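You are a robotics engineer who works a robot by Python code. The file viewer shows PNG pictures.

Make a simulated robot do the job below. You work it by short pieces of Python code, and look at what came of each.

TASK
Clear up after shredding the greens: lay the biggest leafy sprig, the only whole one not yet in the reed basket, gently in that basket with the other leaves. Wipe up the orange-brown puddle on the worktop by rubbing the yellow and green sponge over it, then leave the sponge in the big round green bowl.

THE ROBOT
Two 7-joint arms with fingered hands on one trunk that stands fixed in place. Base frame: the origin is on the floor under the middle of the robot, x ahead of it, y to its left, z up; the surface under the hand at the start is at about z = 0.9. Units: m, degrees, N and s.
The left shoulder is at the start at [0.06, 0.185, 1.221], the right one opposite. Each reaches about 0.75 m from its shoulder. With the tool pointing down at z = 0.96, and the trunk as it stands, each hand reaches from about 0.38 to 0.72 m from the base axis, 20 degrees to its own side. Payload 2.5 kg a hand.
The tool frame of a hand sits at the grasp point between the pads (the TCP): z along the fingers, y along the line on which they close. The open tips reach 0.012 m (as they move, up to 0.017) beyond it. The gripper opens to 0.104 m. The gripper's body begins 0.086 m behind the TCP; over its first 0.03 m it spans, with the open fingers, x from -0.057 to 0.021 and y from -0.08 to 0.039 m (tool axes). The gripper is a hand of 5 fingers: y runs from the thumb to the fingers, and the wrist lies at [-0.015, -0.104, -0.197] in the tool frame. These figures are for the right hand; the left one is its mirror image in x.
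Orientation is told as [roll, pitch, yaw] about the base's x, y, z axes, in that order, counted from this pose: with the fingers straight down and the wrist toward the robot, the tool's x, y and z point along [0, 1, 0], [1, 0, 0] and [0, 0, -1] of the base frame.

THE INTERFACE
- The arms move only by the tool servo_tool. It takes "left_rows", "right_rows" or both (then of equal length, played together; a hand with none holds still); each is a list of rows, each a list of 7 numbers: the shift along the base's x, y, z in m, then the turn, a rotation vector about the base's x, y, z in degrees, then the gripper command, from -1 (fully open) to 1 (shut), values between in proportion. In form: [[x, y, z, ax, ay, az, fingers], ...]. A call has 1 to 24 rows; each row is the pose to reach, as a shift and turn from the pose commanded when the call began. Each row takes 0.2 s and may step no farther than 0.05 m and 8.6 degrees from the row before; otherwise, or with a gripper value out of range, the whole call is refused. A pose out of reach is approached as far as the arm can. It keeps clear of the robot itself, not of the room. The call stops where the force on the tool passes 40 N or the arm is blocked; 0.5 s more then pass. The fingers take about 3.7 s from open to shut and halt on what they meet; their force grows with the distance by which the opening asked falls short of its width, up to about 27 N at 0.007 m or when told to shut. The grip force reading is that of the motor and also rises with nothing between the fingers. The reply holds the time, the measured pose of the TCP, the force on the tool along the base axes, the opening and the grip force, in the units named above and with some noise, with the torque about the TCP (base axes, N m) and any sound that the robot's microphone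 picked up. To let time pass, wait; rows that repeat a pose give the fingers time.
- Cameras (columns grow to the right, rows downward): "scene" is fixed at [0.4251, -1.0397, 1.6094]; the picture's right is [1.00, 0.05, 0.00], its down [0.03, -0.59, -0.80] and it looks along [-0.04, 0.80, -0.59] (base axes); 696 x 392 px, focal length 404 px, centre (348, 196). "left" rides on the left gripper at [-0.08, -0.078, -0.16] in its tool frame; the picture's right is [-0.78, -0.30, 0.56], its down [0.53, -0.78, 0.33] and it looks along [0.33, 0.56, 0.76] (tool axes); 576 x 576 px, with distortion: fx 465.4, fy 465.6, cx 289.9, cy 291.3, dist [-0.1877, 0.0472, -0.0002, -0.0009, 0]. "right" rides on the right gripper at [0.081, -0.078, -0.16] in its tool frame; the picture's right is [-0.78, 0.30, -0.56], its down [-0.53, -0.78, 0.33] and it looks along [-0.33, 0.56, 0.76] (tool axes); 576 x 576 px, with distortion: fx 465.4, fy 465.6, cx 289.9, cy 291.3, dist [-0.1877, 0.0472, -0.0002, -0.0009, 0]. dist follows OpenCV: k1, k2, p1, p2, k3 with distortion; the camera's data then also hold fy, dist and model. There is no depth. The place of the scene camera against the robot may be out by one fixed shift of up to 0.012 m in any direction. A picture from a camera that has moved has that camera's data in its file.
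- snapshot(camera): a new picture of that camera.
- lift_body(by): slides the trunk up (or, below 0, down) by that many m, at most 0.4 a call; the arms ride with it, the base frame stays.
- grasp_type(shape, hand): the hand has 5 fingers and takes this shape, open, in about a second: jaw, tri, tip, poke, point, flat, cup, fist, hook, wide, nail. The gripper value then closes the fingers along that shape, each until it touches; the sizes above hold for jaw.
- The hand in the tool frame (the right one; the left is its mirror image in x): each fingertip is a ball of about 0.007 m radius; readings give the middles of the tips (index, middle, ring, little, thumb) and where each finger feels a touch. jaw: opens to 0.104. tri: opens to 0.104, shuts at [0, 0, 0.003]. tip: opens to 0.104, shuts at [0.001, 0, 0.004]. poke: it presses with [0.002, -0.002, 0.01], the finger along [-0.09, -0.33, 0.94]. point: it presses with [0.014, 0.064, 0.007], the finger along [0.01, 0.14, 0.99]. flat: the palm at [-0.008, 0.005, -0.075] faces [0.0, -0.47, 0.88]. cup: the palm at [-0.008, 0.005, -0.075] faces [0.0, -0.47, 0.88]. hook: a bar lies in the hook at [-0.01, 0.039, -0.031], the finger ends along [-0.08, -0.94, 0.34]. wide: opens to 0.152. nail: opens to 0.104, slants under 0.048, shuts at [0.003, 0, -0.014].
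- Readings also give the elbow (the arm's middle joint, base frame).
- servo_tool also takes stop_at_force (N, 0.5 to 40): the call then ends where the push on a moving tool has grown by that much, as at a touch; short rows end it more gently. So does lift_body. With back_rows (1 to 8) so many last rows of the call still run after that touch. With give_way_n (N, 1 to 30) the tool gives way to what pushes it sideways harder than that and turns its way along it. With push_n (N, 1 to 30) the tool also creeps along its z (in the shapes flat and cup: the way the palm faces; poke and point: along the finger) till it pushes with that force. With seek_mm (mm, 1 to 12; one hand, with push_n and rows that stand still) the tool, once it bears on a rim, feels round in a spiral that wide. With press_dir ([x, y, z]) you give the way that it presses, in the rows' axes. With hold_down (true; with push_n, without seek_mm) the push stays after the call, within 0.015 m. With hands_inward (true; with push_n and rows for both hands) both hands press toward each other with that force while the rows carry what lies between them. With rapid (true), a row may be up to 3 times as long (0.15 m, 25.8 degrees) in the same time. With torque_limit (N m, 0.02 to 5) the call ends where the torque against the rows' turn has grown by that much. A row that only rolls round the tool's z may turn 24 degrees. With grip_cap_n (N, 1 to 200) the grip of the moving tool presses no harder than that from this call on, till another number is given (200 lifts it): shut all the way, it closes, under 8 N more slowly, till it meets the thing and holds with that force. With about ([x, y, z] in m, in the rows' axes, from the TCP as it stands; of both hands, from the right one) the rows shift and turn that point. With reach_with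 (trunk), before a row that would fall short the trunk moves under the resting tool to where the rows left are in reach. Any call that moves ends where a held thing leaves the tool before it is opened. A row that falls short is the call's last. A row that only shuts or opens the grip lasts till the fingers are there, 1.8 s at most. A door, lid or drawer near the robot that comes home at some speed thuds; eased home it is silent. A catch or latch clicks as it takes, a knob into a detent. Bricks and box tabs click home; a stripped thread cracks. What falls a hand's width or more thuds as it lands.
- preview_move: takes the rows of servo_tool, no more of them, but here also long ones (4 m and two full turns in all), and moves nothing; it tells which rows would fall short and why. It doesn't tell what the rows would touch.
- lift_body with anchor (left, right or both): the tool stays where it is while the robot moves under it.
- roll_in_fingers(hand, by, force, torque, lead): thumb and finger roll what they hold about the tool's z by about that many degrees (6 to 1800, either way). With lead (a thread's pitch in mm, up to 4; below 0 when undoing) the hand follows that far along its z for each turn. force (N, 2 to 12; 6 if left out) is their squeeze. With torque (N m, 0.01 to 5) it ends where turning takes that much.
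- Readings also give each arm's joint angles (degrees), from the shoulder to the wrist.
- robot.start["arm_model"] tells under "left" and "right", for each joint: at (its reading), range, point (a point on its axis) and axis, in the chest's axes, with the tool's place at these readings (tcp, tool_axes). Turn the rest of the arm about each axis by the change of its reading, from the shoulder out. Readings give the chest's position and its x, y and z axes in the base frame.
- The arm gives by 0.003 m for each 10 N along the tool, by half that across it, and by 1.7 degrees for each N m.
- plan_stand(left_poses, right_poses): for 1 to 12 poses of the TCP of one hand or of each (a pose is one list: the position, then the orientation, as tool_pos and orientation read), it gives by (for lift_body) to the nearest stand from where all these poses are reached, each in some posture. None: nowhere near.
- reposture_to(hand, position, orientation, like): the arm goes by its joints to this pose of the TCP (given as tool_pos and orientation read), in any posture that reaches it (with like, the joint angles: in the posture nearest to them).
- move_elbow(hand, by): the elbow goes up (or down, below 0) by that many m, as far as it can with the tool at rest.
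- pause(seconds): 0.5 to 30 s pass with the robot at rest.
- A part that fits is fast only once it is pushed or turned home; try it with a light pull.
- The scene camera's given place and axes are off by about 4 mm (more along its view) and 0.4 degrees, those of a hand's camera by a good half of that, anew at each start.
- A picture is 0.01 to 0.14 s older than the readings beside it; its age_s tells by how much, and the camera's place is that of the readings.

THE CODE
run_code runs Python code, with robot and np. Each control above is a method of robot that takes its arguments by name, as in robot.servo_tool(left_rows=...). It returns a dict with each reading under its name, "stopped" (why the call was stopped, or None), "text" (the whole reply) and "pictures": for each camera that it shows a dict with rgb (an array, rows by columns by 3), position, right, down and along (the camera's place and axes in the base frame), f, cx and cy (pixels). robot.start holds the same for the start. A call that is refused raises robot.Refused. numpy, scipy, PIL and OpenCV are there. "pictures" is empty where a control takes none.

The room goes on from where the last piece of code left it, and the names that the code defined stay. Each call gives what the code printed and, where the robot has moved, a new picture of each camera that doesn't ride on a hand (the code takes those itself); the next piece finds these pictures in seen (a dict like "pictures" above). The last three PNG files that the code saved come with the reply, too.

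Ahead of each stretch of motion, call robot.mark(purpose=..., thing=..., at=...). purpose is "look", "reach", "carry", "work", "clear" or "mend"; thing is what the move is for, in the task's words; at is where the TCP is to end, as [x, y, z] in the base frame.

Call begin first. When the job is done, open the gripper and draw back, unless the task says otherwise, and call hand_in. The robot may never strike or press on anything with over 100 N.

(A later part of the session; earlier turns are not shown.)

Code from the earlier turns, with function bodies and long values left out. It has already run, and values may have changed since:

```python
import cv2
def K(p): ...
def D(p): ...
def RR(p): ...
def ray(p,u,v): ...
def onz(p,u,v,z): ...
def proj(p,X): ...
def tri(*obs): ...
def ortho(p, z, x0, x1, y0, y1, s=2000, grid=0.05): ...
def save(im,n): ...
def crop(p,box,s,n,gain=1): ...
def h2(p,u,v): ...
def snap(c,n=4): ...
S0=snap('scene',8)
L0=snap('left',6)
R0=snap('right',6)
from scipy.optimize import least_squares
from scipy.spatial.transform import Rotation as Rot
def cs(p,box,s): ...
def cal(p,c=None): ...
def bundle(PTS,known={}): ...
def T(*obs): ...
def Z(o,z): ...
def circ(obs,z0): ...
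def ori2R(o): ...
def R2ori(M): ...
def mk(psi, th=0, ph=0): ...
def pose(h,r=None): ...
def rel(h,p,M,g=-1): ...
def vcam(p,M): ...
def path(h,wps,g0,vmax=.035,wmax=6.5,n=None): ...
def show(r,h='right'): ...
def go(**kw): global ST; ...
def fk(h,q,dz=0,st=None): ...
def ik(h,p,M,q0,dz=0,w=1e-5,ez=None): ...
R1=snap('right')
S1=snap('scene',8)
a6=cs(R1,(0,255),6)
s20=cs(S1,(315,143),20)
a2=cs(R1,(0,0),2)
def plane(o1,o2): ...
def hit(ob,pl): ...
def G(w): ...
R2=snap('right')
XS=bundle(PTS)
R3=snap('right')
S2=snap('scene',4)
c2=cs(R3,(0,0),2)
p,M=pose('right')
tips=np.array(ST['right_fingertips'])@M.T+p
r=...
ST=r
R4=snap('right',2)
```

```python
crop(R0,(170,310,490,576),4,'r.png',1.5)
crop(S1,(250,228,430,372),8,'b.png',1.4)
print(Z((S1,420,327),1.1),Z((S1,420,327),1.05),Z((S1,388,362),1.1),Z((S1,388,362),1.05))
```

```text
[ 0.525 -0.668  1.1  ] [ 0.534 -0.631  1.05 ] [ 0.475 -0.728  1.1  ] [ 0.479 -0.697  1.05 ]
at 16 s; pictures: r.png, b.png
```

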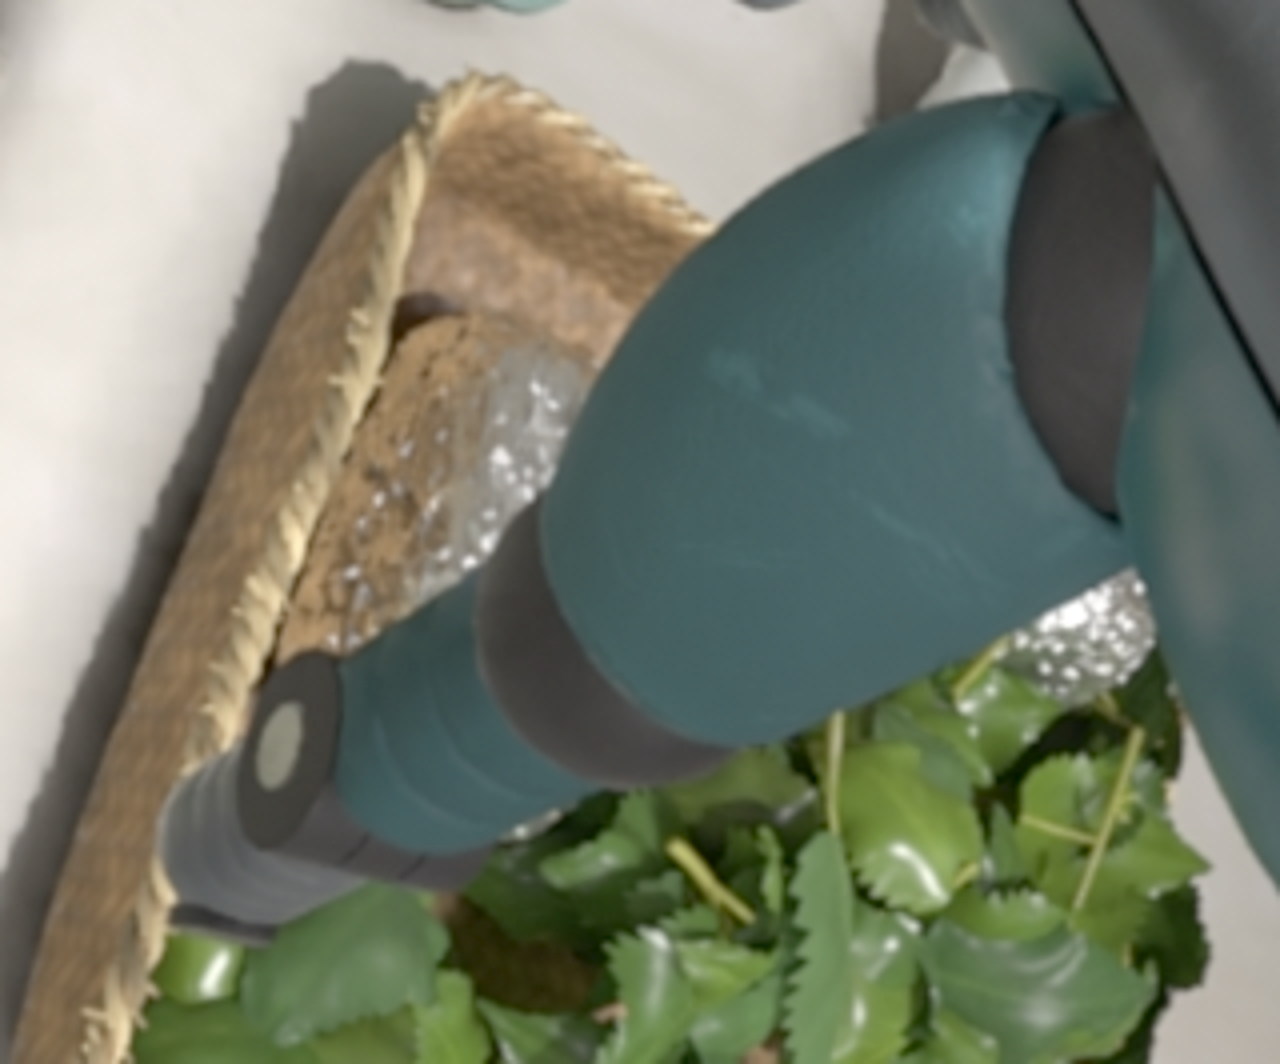

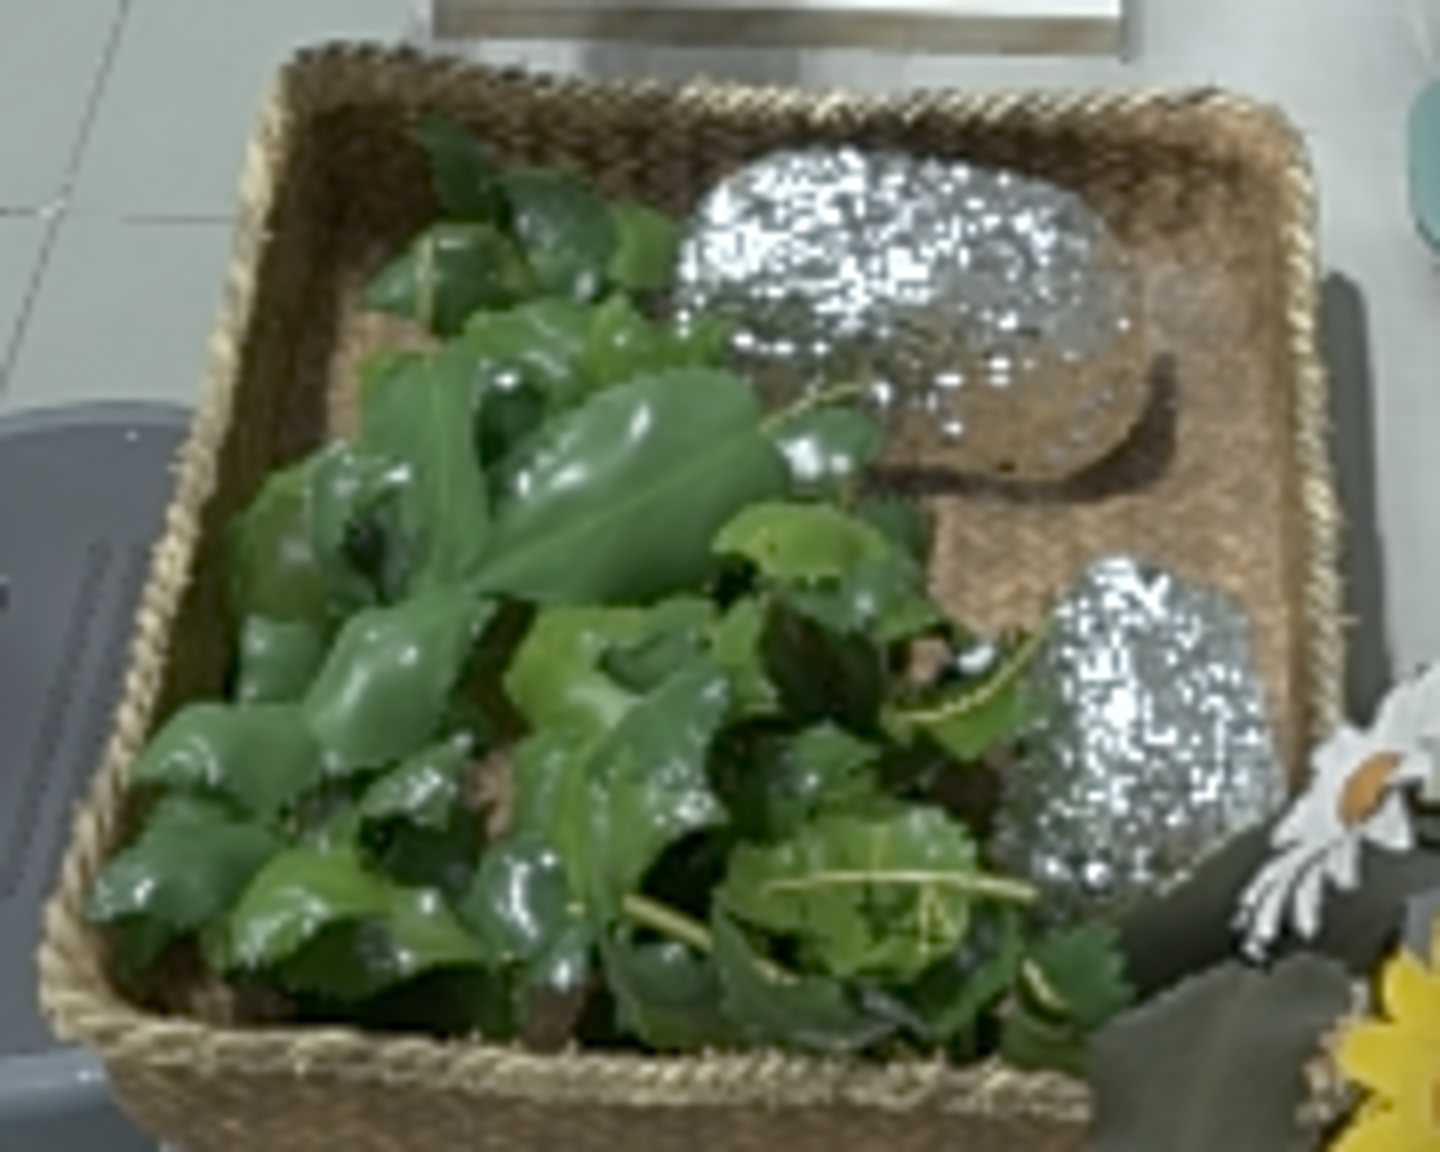

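```python
r4=cs(R0,(170,310),4);s8=cs(S1,(250,228),8)
print('rim corner',T(r4(480,85),s8(1270,125),a2(908,1088)))
print('long stem end',T(r4(1137,733),s8(1032,893)))
print('long stem',T(r4(1078,905),s8(770,888)))
print('shadow end',T(r4(445,300),s8(1165,355)))
print('foil1 far end',T(r4(520,325),s8(1140,300)))
print('foil2 end',T(r4(1110,690),s8(1090,915)))
for uv in [(1165,355),(1140,470),(1040,500),(880,490),(940,520),(945,620),(1040,610),(1270,580),(1260,300),(1240,210),(340,330),(330,420)]: print(uv,Z(s8(*uv),.91))
for uv in [(680,280),(840,145),(1140,300),(1030,475),(900,280),(1115,560),(1280,790),(1000,850),(1130,720)]: print('foil',uv,Z(s8(*uv),.935))
for uv in [(295,65),(1280,120),(55,1000),(1340,1080)]: print('rim',Z(s8(*uv),.98))
```

```text
rim corner (array([ 0.542, -0.34 ,  0.968]), array([0.003, 0.001, 0.003]))
long stem end (array([ 0.468, -0.612,  0.984]), array([0., 0.]))
long stem (array([ 0.412, -0.608,  0.976]), array([0.003, 0.003]))
shadow end (array([ 0.513, -0.38 ,  0.912]), array([0.001, 0.001]))
foil1 far end (array([ 0.504, -0.388,  0.943]), array([0., 0.]))
foil2 end (array([ 0.482, -0.61 ,  0.973]), array([0.001, 0.001]))
(1165, 355) [ 0.514 -0.377  0.91 ]
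(1140, 470) [ 0.505 -0.422  0.91 ]
(1040, 500) [ 0.476 -0.435  0.91 ]
(880, 490) [ 0.431 -0.433  0.91 ]
(940, 520) [ 0.448 -0.443  0.91 ]
(945, 620) [ 0.45  -0.478  0.91 ]
(1040, 610) [ 0.476 -0.473  0.91 ]
(1270, 580) [ 0.539 -0.46   0.91 ]
(1260, 300) [ 0.544 -0.353  0.91 ]
(1240, 210) [ 0.54  -0.315  0.91 ]
(340, 330) [ 0.269 -0.381  0.91 ]
(330, 420) [ 0.272 -0.416  0.91 ]
foil (680, 280) [ 0.371 -0.379  0.935]
foil (840, 145) [ 0.415 -0.319  0.935]
foil (1140, 300) [ 0.505 -0.38   0.935]
foil (1030, 475) [ 0.472 -0.448  0.935]
foil (900, 280) [ 0.435 -0.376  0.935]
foil (1115, 560) [ 0.495 -0.476  0.935]
foil (1280, 790) [ 0.533 -0.546  0.935]
foil (1000, 850) [ 0.464 -0.567  0.935]
foil (1130, 720) [ 0.497 -0.527  0.935]
rim [ 0.255 -0.342  0.98 ]
rim [ 0.544 -0.35   0.98 ]
rim [ 0.255 -0.648  0.98 ]
rim [ 0.534 -0.652  0.98 ]
at 16 s; pictures: none, as the robot has not moved
```

```python
rows=path('right',[([.380,-.010,1.03],mk(82),1),([.388,-.09,1.085],mk(80),1),([.41,-.34,1.09],mk(72),1),([.42,-.445,1.065],mk(68),1)],1,vmax=.03)
print(len(rows),robot.preview_move(right_rows=rows)['text'])
print(robot.preview_move(right_rows=[rows[-1],rel('right',[.42,-.45,.97],mk(72))])['text'])
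robot.mark(purpose="carry",thing="biggest leafy sprig",at=[.42,-.45,.99])
r=go(right_rows=rows);show(r)
R5=snap('right',3);R5['name']='R';crop(R5,(0,0,576,576),2,'r.png',1.3)
S3=snap('scene',4);S3['name']='S';crop(S3,(250,170,440,380),6,'s.png',1.4)
```

```text
20 every row is in reach
right fingertips at the last pose, as now bent (base frame): [[0.422, -0.439, 1.061], [0.427, -0.452, 1.112], [0.441, -0.461, 1.12], [0.452, -0.467, 1.127], [0.417, -0.454, 1.062]]
every row is in reach
right fingertips at the last pose, as now bent (base frame): [[0.422, -0.444, 0.966], [0.428, -0.457, 1.017], [0.442, -0.465, 1.025], [0.453, -0.469, 1.032], [0.418, -0.46, 0.967]]
stopped None clock 21.7
  right_tool_pos [0.4202, -0.4436, 1.0649]
  right_orientation [-0.2, 0.1, 67.5]
  right_ft_force [-0.6, 0.9, 0.1]
  right_torque [0.01, -0.03, 0.02]
  right_gripper_width 0.0002
  right_grip_force 4.2
  right_shape tip
  right_fingertips [[0.0019, 0.0041, 0.0038], [-0.0089, -0.004, -0.0538], [-0.0256, -0.0047, -0.0619], [-0.0359, -0.0064, -0.0668], [0.0008, -0.0102, 0.0028]]
  right_touch [[0.0025, -0.0008, 0.0043], None, None, None, [0.0009, -0.0038, 0.004]]
  right_joint angles [72.8, 68.9, -47.7, 51.1, 106.2, -102.8, -81.0]
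  right_elbow [0.1681, -0.4308, 1.2015]
  right joints allow a turn about the tool's z of [150.0, -20.0]
  chest position [0.003, -0.0001, 1.2208]
at 22 s; pictures: scene, r.png, s.png
```

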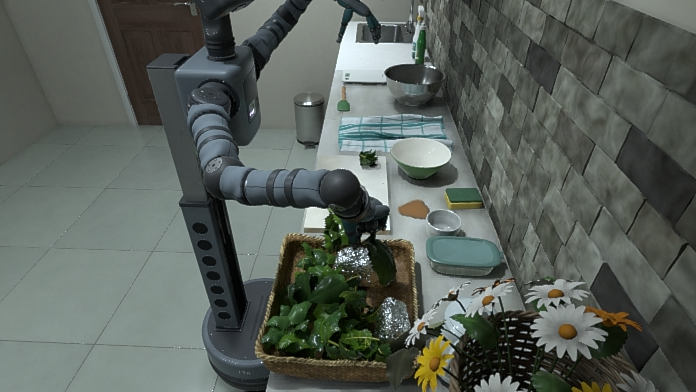

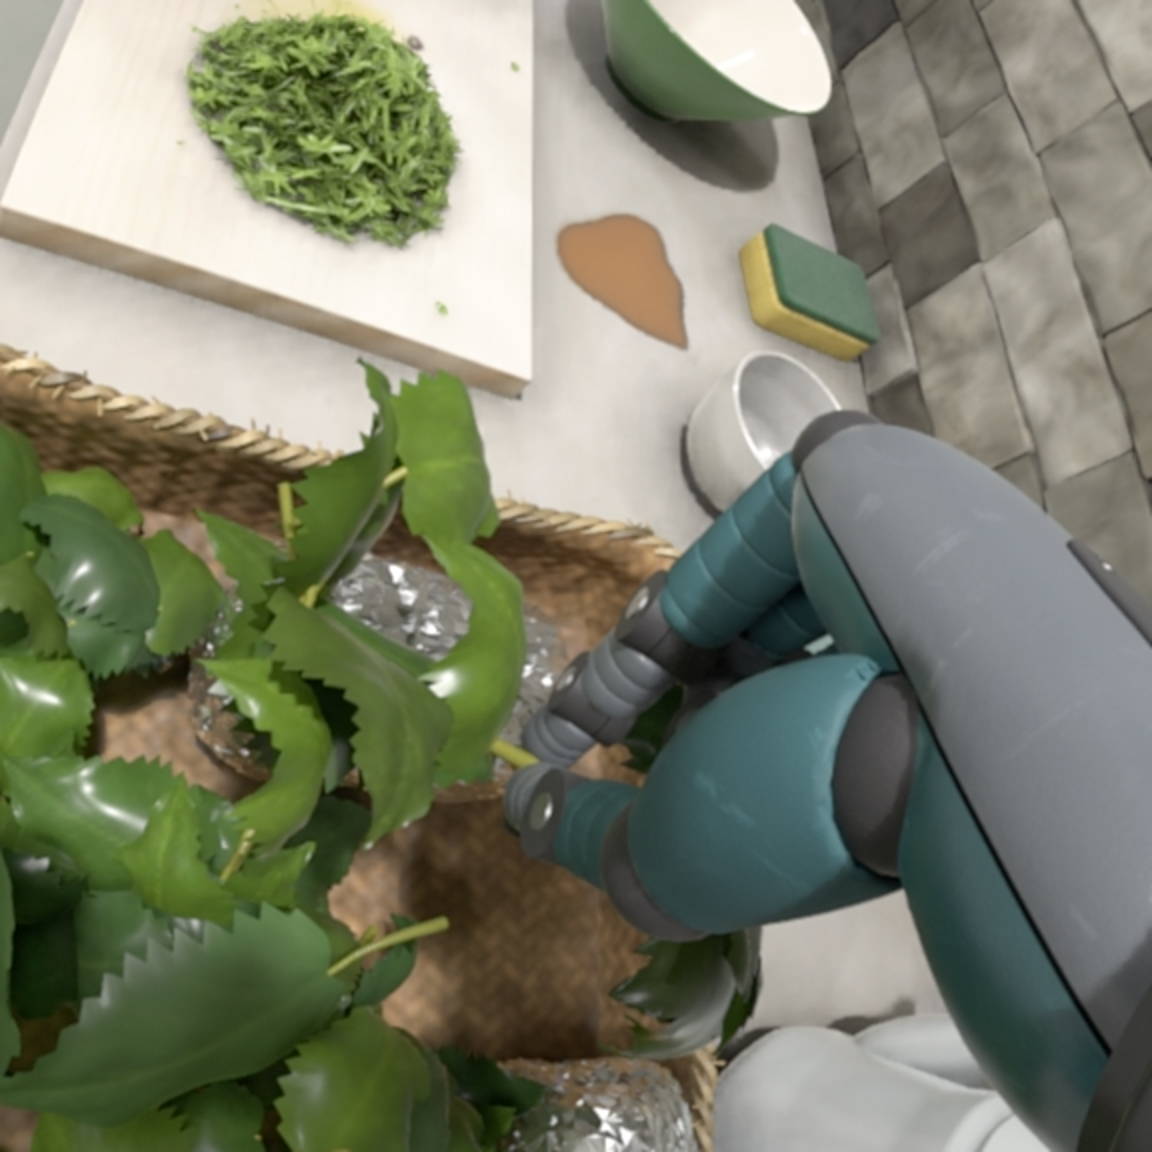

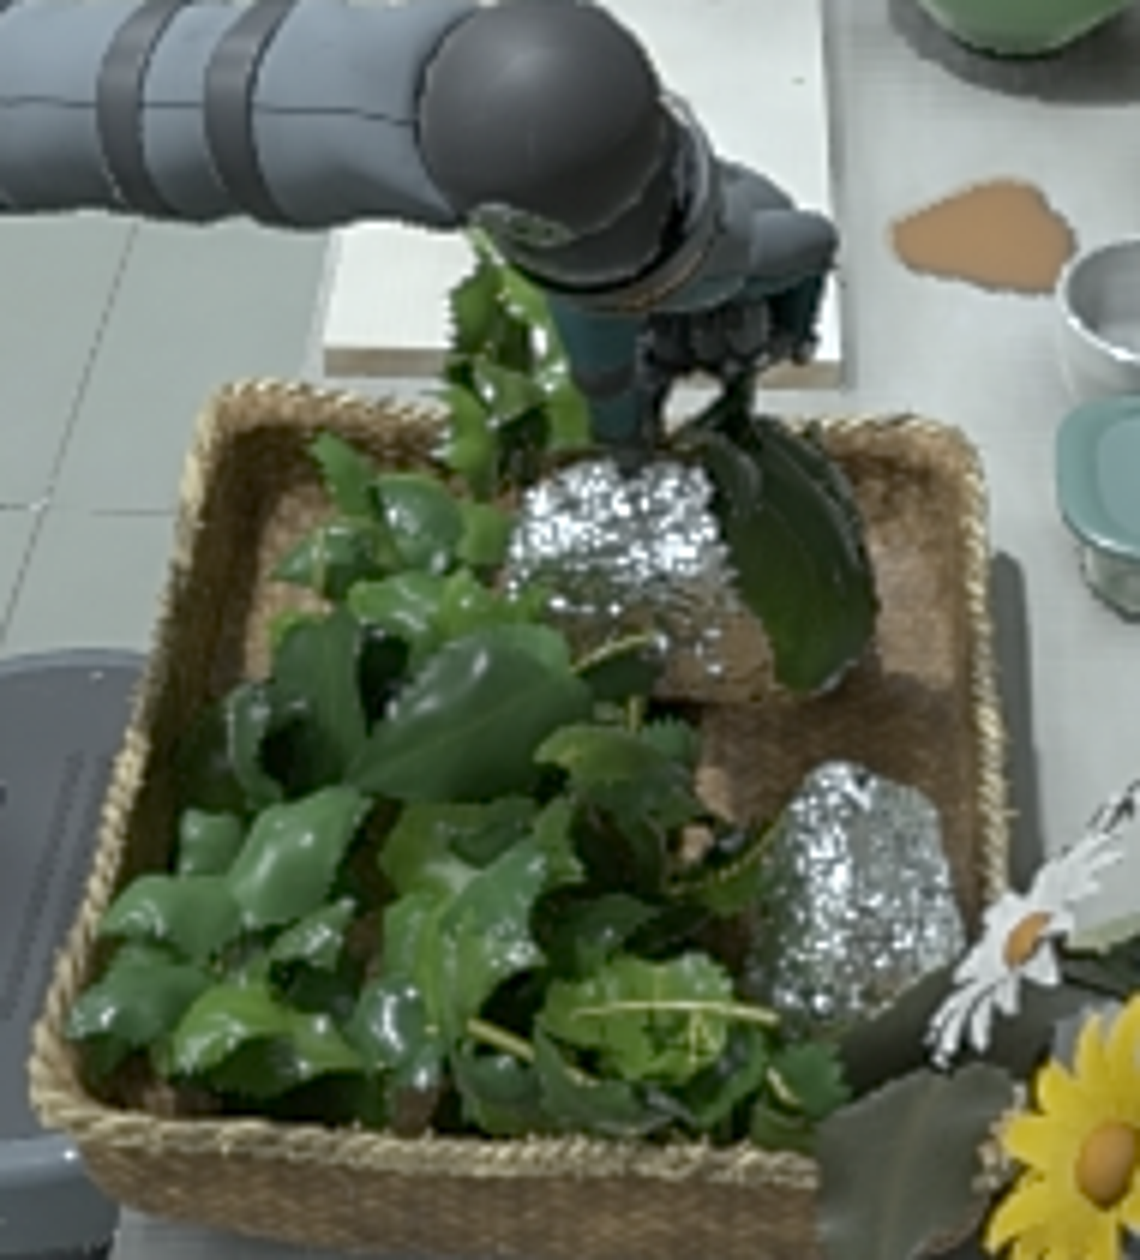

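```python
d2=cs(R5,(0,0),2);s6=cs(S3,(250,170),6)
print('stalk tip',T(d2(446,923),s6(652,638)))
print('big leaf base',T(d2(330,973),s6(577,668)))
print('big leaf tip',T(d2(2,1095),s6(350,780)))
print('small leaf tip',T(d2(315,845),s6(545,590)))
print('round leaf',T(d2(355,1010),s6(590,728)))
print('left leaf',T(d2(180,590),s6(485,532)))
print('foil1 near end',T(d2(195,700),s6(505,570)))
print('held Btip',T(d2(361,359),s6(470,228)),'Btip4',T(d2(195,661),s6(422,398)),'A spike',T(d2(605,1050),s6(720,545)),'A low',T(d2(722,1045),s6(795,693)))
o=[ortho(cal(q),z,.3,.58,-.58,-.3,2200) for z in (.945,) for q in (S0,R5)]
save(np.hstack(o),'o.png')
crop(R5,(250,80,470,230),6,'r2.png',1.)
```

```text
stalk tip (array([ 0.428, -0.474,  0.996]), array([0.001, 0.001]))
big leaf base (array([ 0.401, -0.486,  0.991]), array([0.002, 0.002]))
big leaf tip (array([ 0.328, -0.517,  0.968]), array([0., 0.]))
small leaf tip (array([ 0.39 , -0.456,  1.   ]), array([0.001, 0.001]))
round leaf (array([ 0.41 , -0.497,  0.977]), array([0.002, 0.002]))
left leaf (array([ 0.36 , -0.377,  0.946]), array([0.001, 0.001]))
foil1 near end (array([ 0.369, -0.413,  0.961]), array([0.003, 0.003]))
held Btip (array([ 0.359, -0.391,  1.105]), array([0.002, 0.002])) Btip4 (array([ 0.346, -0.435,  1.067]), array([0.001, 0.001])) A spike (array([ 0.443, -0.498,  1.059]), array([0.008, 0.008])) A low (array([ 0.482, -0.512,  1.027]), array([0.011, 0.011]))
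at 22 s; pictures: o.png, r2.png
```

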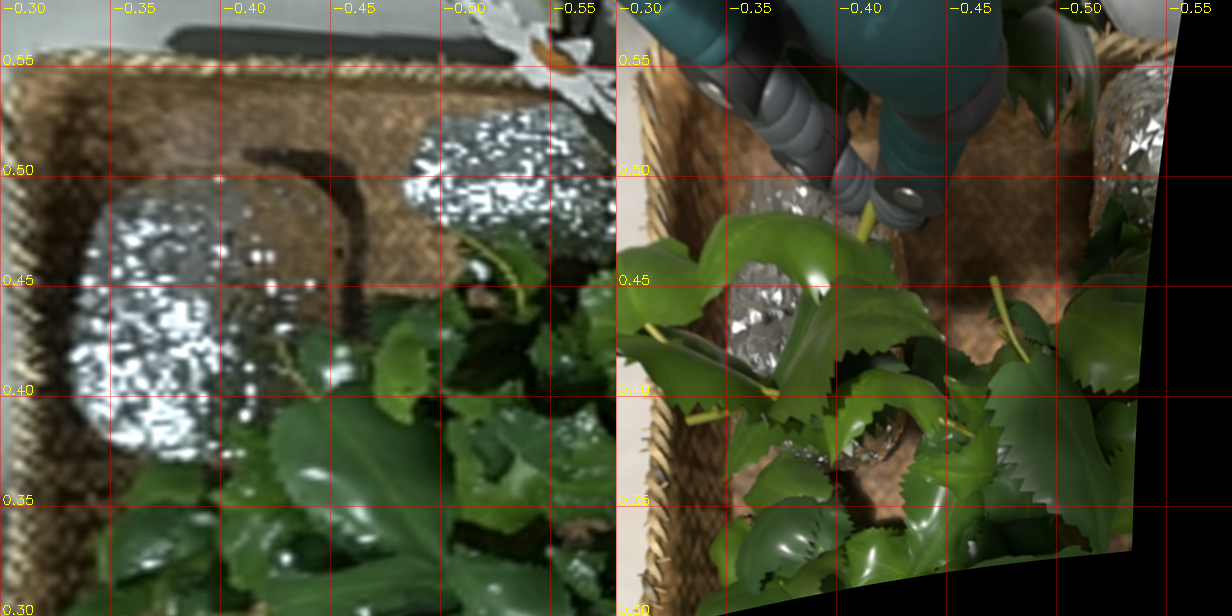

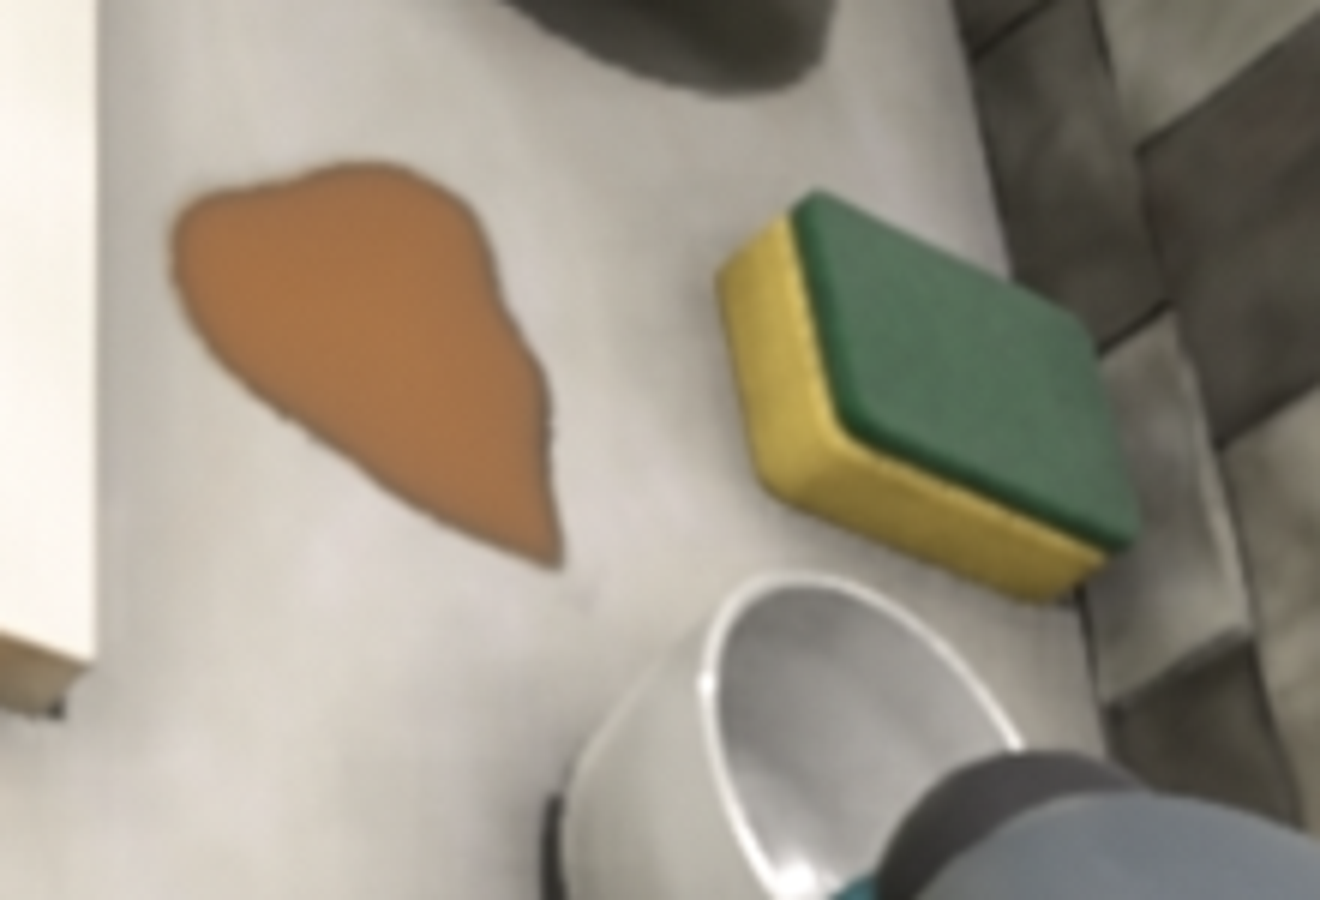

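```python
rows=path('right',[([.436,-.433,1.03],mk(63),1),([.44,-.431,1.0],mk(62),1),([.44,-.431,.968],mk(62),1)],1,n=10)
print(robot.preview_move(right_rows=rows)['text'])
robot.mark(purpose="carry",thing="biggest leafy sprig",at=[.44,-.431,.975])
r=go(right_rows=rows,stop_at_force=1.5);show(r)
R6=snap('right',2);R6['name']='R';crop(R6,(0,0,576,576),2,'r.png',1.3)
S4=snap('scene',4);S4['name']='S';crop(S4,(250,170,440,380),6,'s.png',1.4)
```

```text
every row is in reach
right fingertips at the last pose, as now bent (base frame): [[0.441, -0.428, 0.964], [0.447, -0.44, 1.022], [0.46, -0.449, 1.03], [0.469, -0.456, 1.035], [0.435, -0.441, 0.965]]
stopped stopped in row 7 (right hand): the force on the tool changed by as much as was asked; the commanded pose now lies on the row's line, as far along as the tool got clock 24.9
  right_tool_pos [0.4395, -0.4333, 1.0131]
  right_orientation [-0.1, -0.5, 62.1]
  right_ft_force [0.2, -0.5, -0.4]
  right_torque [-0.02, 0.05, 0.03]
  right_gripper_width 0.0002
  right_grip_force 3.9
  right_shape tip
  right_fingertips [[0.0019, 0.0041, 0.0038], [-0.0089, -0.004, -0.0538], [-0.0256, -0.0047, -0.0619], [-0.0359, -0.0064, -0.0668], [0.0008, -0.0102, 0.0028]]
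  right_touch [[0.0019, -0.0012, 0.0045], None, None, None, [0.0011, -0.0041, 0.0035]]
  right_joint angles [64.7, 68.9, -50.6, 54.0, 110.5, -90.2, -78.9]
  right_elbow [0.1645, -0.4307, 1.1843]
  right joints allow a turn about the tool's z of [230.0, -20.0]
  chest position [0.0029, -0.0001, 1.221]
at 25 s; pictures: scene, r.png, s.png
```

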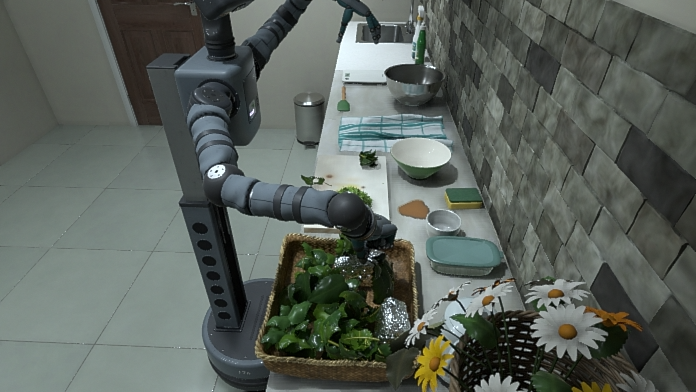

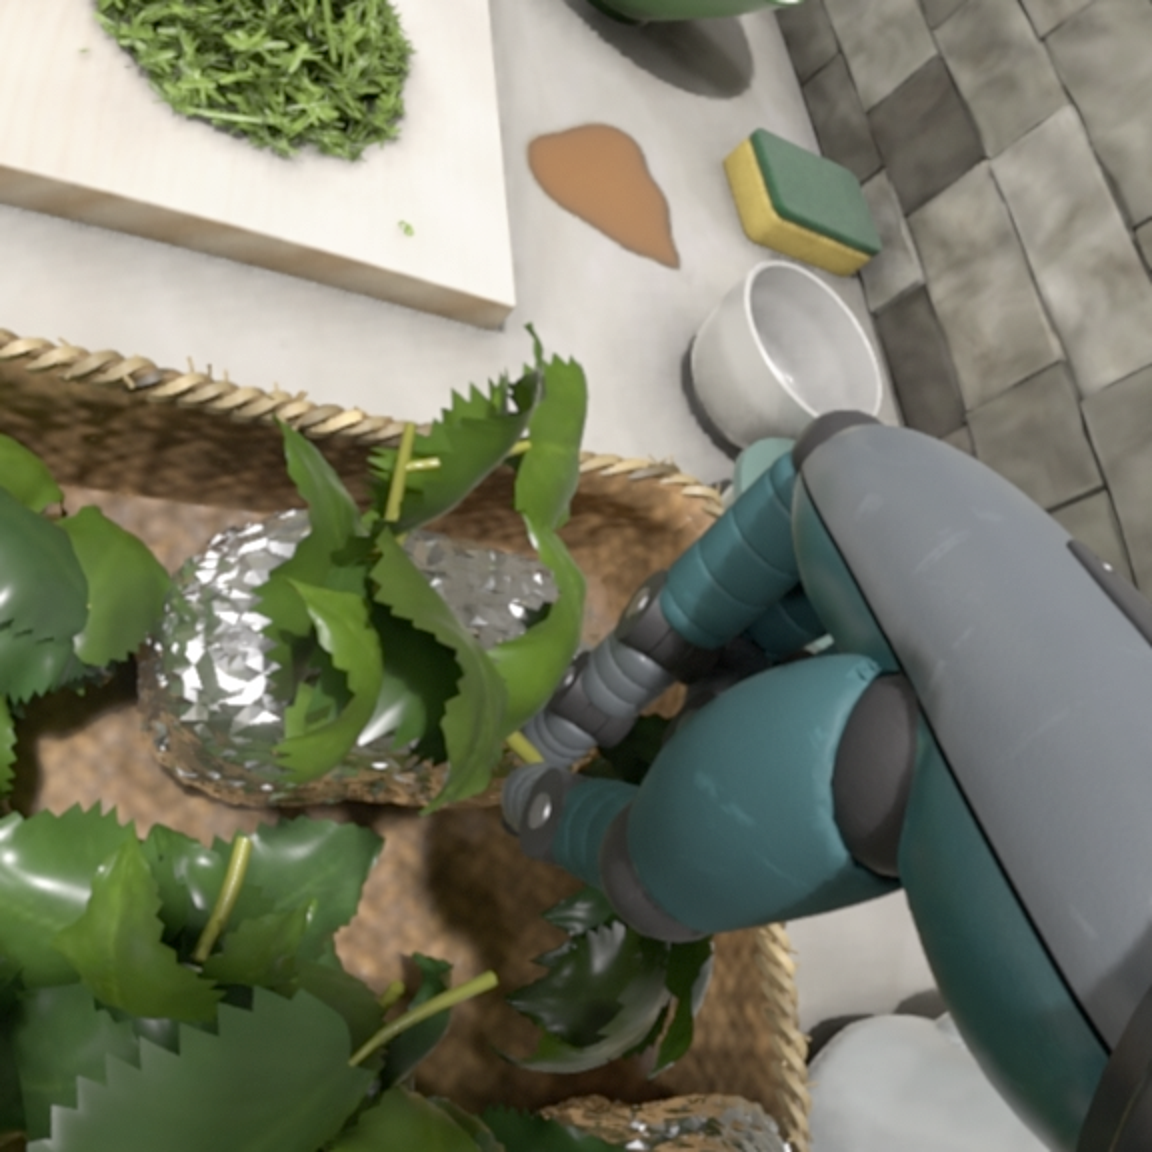

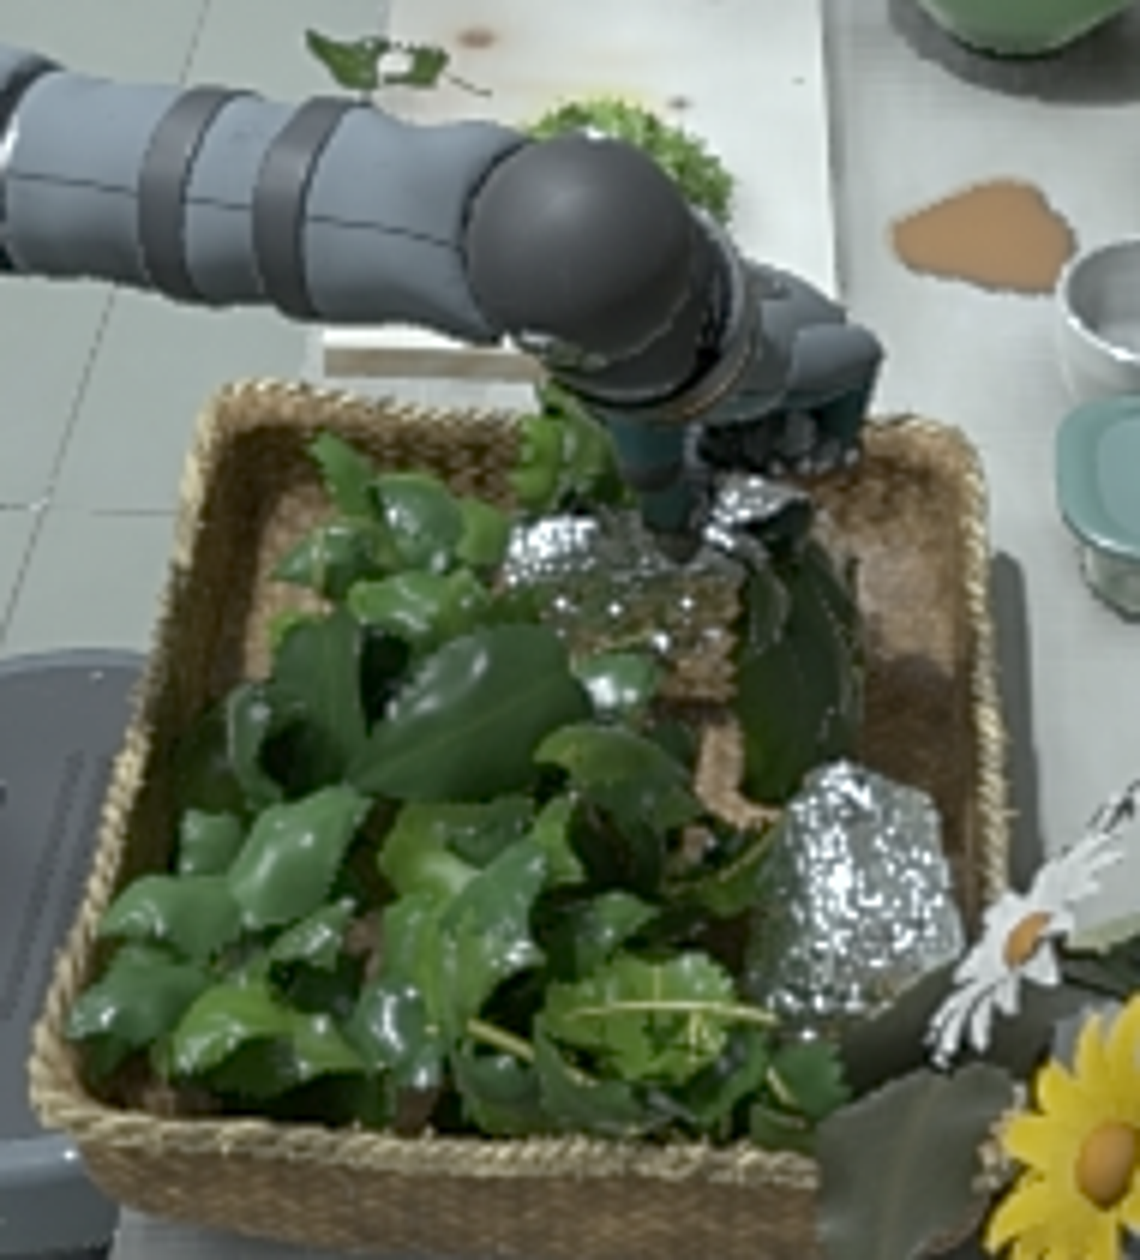

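```python
e2=cs(R6,(0,0),2);t6=cs(S4,(250,170),6)
SP={k:XS[k] for k in ['Btip','Bp1','Bp2','Btip4','Atip','Atip2','Astem','Btip3']}
SP['spike']=T(a6(1280,795),s20(825,685),c2(603,1076))[0];SP['pinch']=np.array([.381,-.007,.964]);print(SP['spike'])
def fitpose(obs,pin):
    def f(x):
        Rm=Rot.from_rotvec(x[3:]).as_matrix();r=list((x[:3]-pin)/.002)
        for k,(p,u,v) in obs: r+=list((proj(cal(p),Rm@(SP[k]-SP['pinch'])+x[:3])[0]-[u,v])/2)
        return r
    s=least_squares(f,np.r_[pin,0,0,-.3]);print(s.cost,s.x[:3],np.degrees(s.x[3:]));return s.x
p,M=pose('right')
x6=fitpose([('Btip',e2(528,324)),('Bp1',e2(520,447)),('Btip4',e2(290,580)),('spike',e2(494,1050))],p+M@[.0015,-.0026,.004])
# visual hull from the first views
g=np.mgrid[.29:.49:.002,-.09:.08:.002,.92:1.01:.002].reshape(3,-1).T
keep=np.ones(len(g),bool)
for q in (S0,L0,R1,R2):
    a=q['rgb'].astype(float);m=(a[...,2]<75)|((a[...,1]>a[...,2]*1.35)&(a[...,2]<110))
    if q is R2: m[410:520,220:]=True;m[330:520,300:]=True
    m=cv2.morphologyEx(m.astype(np.uint8),cv2.MORPH_CLOSE,np.ones((3,3) if q is S0 else (9,9),np.uint8))
    uv=np.round(proj(cal(q),g)).astype(int);ins=(uv[:,0]>=0)&(uv[:,0]<m.shape[1])&(uv[:,1]>=0)&(uv[:,1]<m.shape[0])
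    k=np.ones(len(g),bool);k[ins]=m[uv[ins,1],uv[ins,0]]>0;keep&=k
H=g[keep];H=H[~((H[:,1]<-.04)&(H[:,0]<.39))];print(len(H),H.min(0),H.max(0))
H6=(H-SP['pinch'])@Rot.from_rotvec(x6[3:]).as_matrix().T+x6[:3]
A=H[:,0]>.385
print('A low',H6[A][np.argsort(H6[A][:,2])[:20]].mean(0),'B low',H6[~A][np.argsort(H6[~A][:,2])[:20]].mean(0),H6[A].min(0),H6[A].max(0),H6[~A].min(0),H6[~A].max(0))
def views(Hh,n):
    ims=[]
    for (i,j,k,a0,b0) in [(0,1,2,.32,-.56),(1,2,0,-.56,.86),(0,2,1,.32,.86)]:
        im=np.full((500,500,3),255,np.uint8)
        for t in np.arange(-1,1.2,.02):
            c=int((t-a0)*2000);cv2.line(im,(c,0),(c,499),(225,225,225),1);cv2.putText(im,'%.2f'%t,(c,495),0,.3,(0,0,0))
            c=499-int((t-b0)*2000);cv2.line(im,(0,c),(499,c),(225,225,225),1);cv2.putText(im,'%.2f'%t,(0,c),0,.3,(0,0,0))
        lo,hi=Hh[:,k].min(),Hh[:,k].max()
        for P_ in Hh[np.argsort(-Hh[:,k])]:
            t=(P_[k]-lo)/(hi-lo);cv2.circle(im,(int((P_[i]-a0)*2000),499-int((P_[j]-b0)*2000)),3,(int(255*(1-t)),int(200*t),0),-1)
        ims.append(im)
    save(np.hstack(ims),n)
views(H6,'h.png')
```

```text
[ 0.409 -0.068  0.971]
56.761742323304034 [ 0.426 -0.426  1.002] [ 6.777 43.095 -9.618]
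83638 [ 0.29 -0.09  0.92] [0.476 0.078 1.008]
A low [ 0.452 -0.465  0.909] B low [ 0.4   -0.353  0.983] [ 0.387 -0.518  0.908] [ 0.509 -0.34   1.022] [ 0.327 -0.453  0.982] [ 0.438 -0.334  1.078]
at 25 s; pictures: h.png
```

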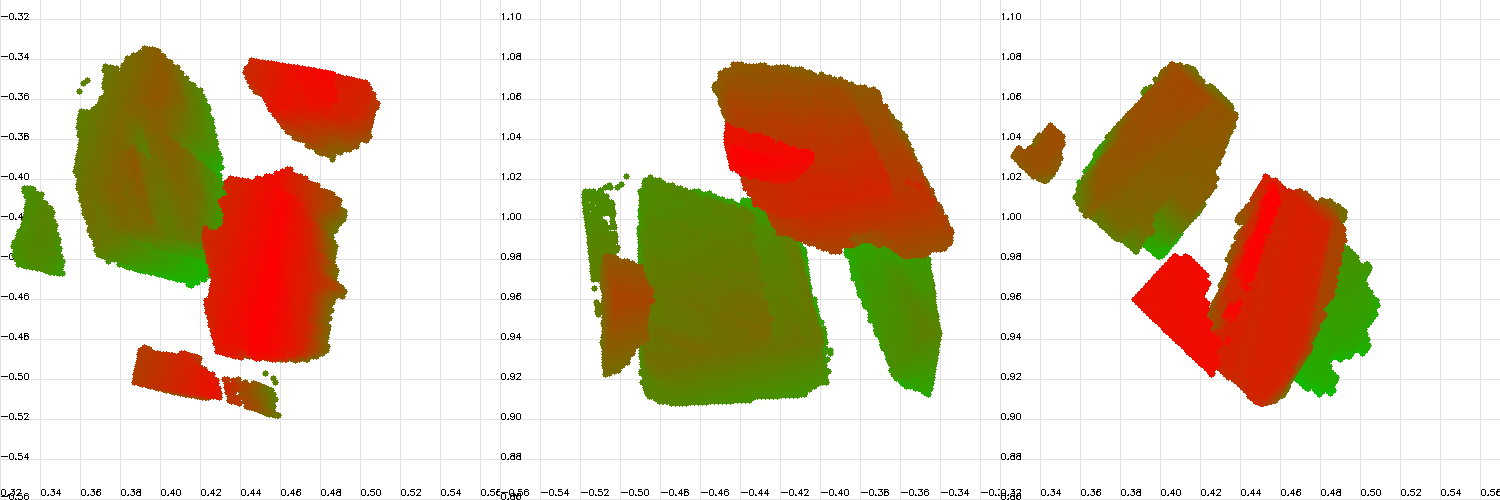

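```python
print('spike',T(e2(494,1050),t6(737,660)),T(e2(494,1050),t6(740,700)))
print('low',T(e2(652,1078),t6(790,795)),T(e2(560,1070),t6(770,800)))
print('stalk',T(e2(495,980),d2(446,923)))
pin=p+M@[.0015,-.0026,.004];print(pin)
xb=fitpose([('Btip',e2(528,324)),('Bp1',e2(520,447)),('Btip4',e2(290,580))],pin)
xb5=fitpose([('Btip',d2(361,359)),('Bp1',d2(396,477)),('Bp2',d2(311,597)),('Btip4',d2(195,661)),('spike',d2(605,1050))],np.array([.418,-.4455,1.061]))
Rm=Rot.from_rotvec(xb[3:]).as_matrix()
for k in SP:
    X=Rm@(SP[k]-SP['pinch'])+xb[:3];print(k,X,proj(cal(R6),X)[0]*2+1,(proj(cal(S4),X)[0]+.5-[250,170])*6)
crop(S4,(320,225,420,325),12,'s.png',1.9)
crop(R6,(190,330,410,576),5,'r.png',1.9)
```

```text
spike (array([ 0.447, -0.484,  0.988]), array([0.012, 0.012])) (array([ 0.451, -0.487,  0.974]), array([0.009, 0.009]))
low (array([ 0.482, -0.509,  0.968]), array([0.008, 0.008])) (array([ 0.471, -0.503,  0.951]), array([0.002, 0.002]))
stalk (array([ 0.426, -0.473,  1.004]), array([0.001, 0.001]))
[ 0.437 -0.435  1.009]
2.4389899078078754 [ 0.437 -0.433  1.012] [  0.148  30.159 -13.882]
15.56325226760941 [ 0.418 -0.442  1.06 ] [14.1    6.947 -2.009]
Btip [ 0.407 -0.369  1.067] [530.619 325.087] [607.294 282.201]
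Bp1 [ 0.411 -0.384  1.052] [515.55  448.885] [617.181 340.758]
Bp2 [ 0.394 -0.4    1.04 ] [396.43  548.201] [566.653 395.666]
Btip4 [ 0.374 -0.41   1.045] [290.583 579.159] [508.059 400.9  ]
Atip [ 0.45  -0.423  1.   ] [557.97  740.259] [718.575 527.409]
Atip2 [ 0.497 -0.422  0.981] [664.796 751.112] [847.342 566.563]
Astem [ 0.475 -0.451  1.016] [705.282 846.595] [792.587 552.282]
Btip3 [ 0.434 -0.362  1.027] [538.393 431.45 ] [679.71  356.088]
spike [ 0.45  -0.499  1.007] [ 614.264 1092.403] [718.75  674.459]
pinch [ 0.437 -0.433  1.012] [541.94  771.506] [683.835 521.118]
at 25 s; pictures: s.png, r.png
```

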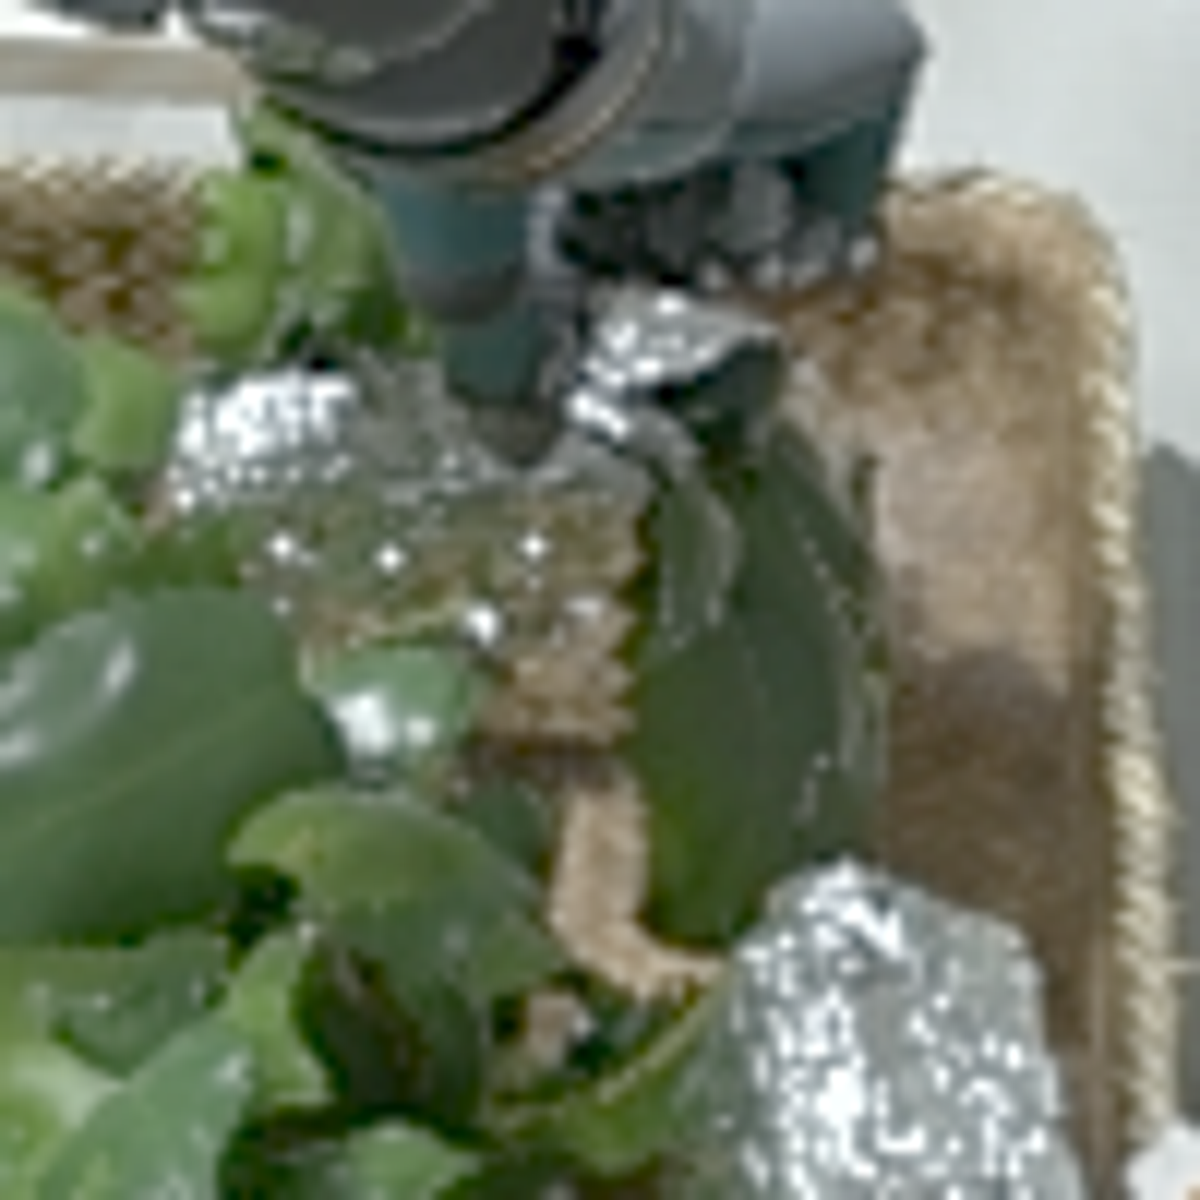

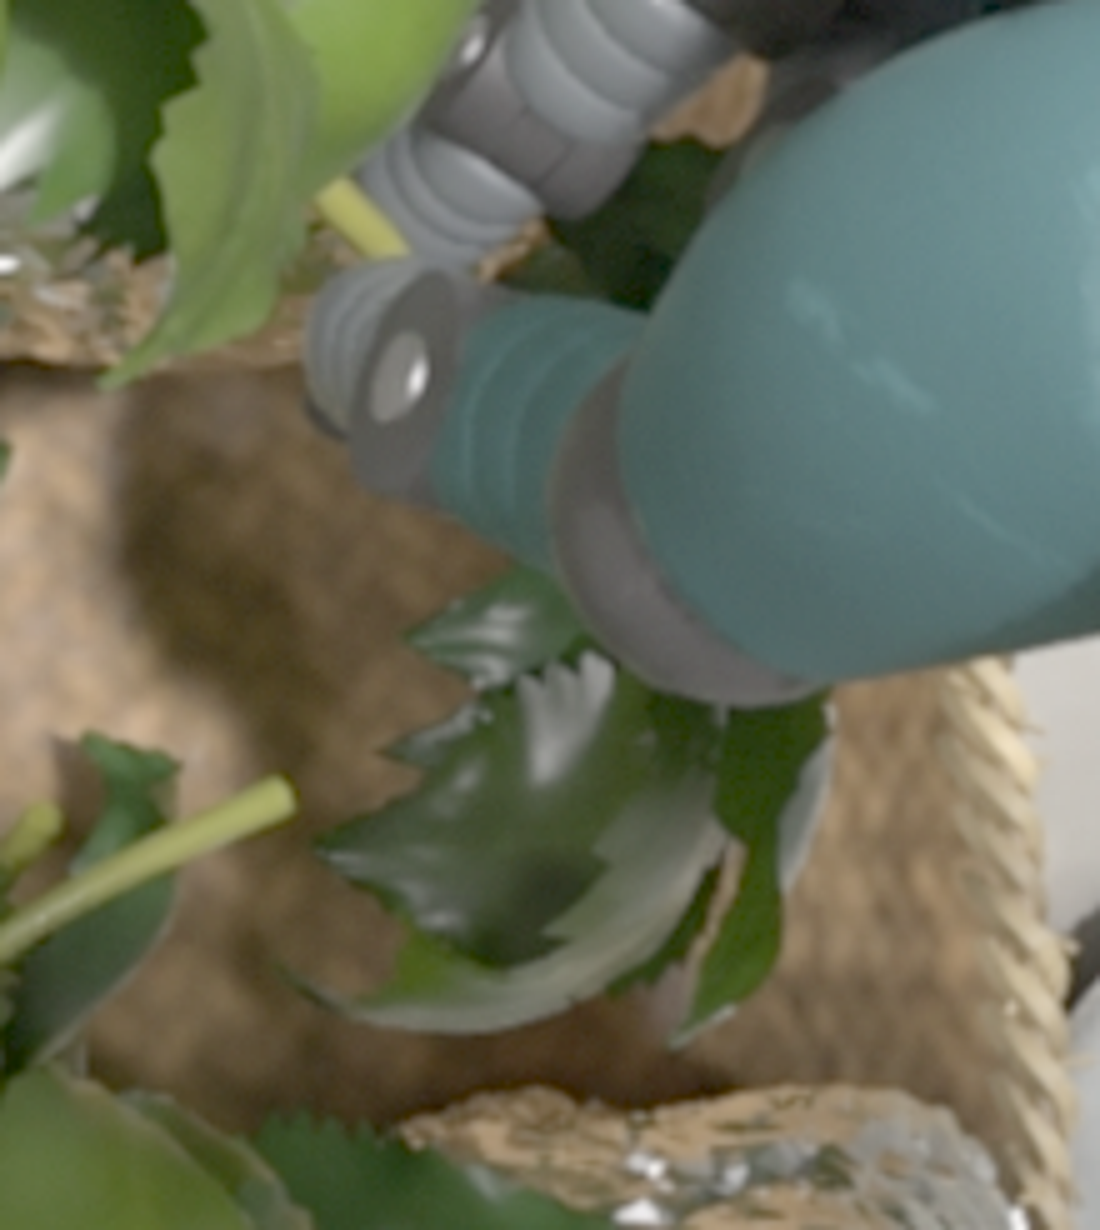

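```python
for p_,a in [([.452,-.432,.993],(45,-15)),([.452,-.432,.99],(42,-18)),([.45,-.434,.995],(50,-12))]:
    rows=path('right',[(p_,mk(*a),1)],1,n=6)
    print(p_,a,np.linalg.norm(np.array(p_)+mk(*a)@[-.015,-.104,-.197]-[.06,-.184,1.221]),robot.preview_move(right_rows=rows)['text'].split('\n')[0])
```

```text
[0.452, -0.432, 0.993] (45, -15) 0.5196963901324261 every row is in reach
[0.452, -0.432, 0.99] (42, -18) 0.5244056471448071 every row is in reach
[0.45, -0.434, 0.995] (50, -12) 0.5183131056639879 every row is in reach
at 25 s; pictures: scene
```

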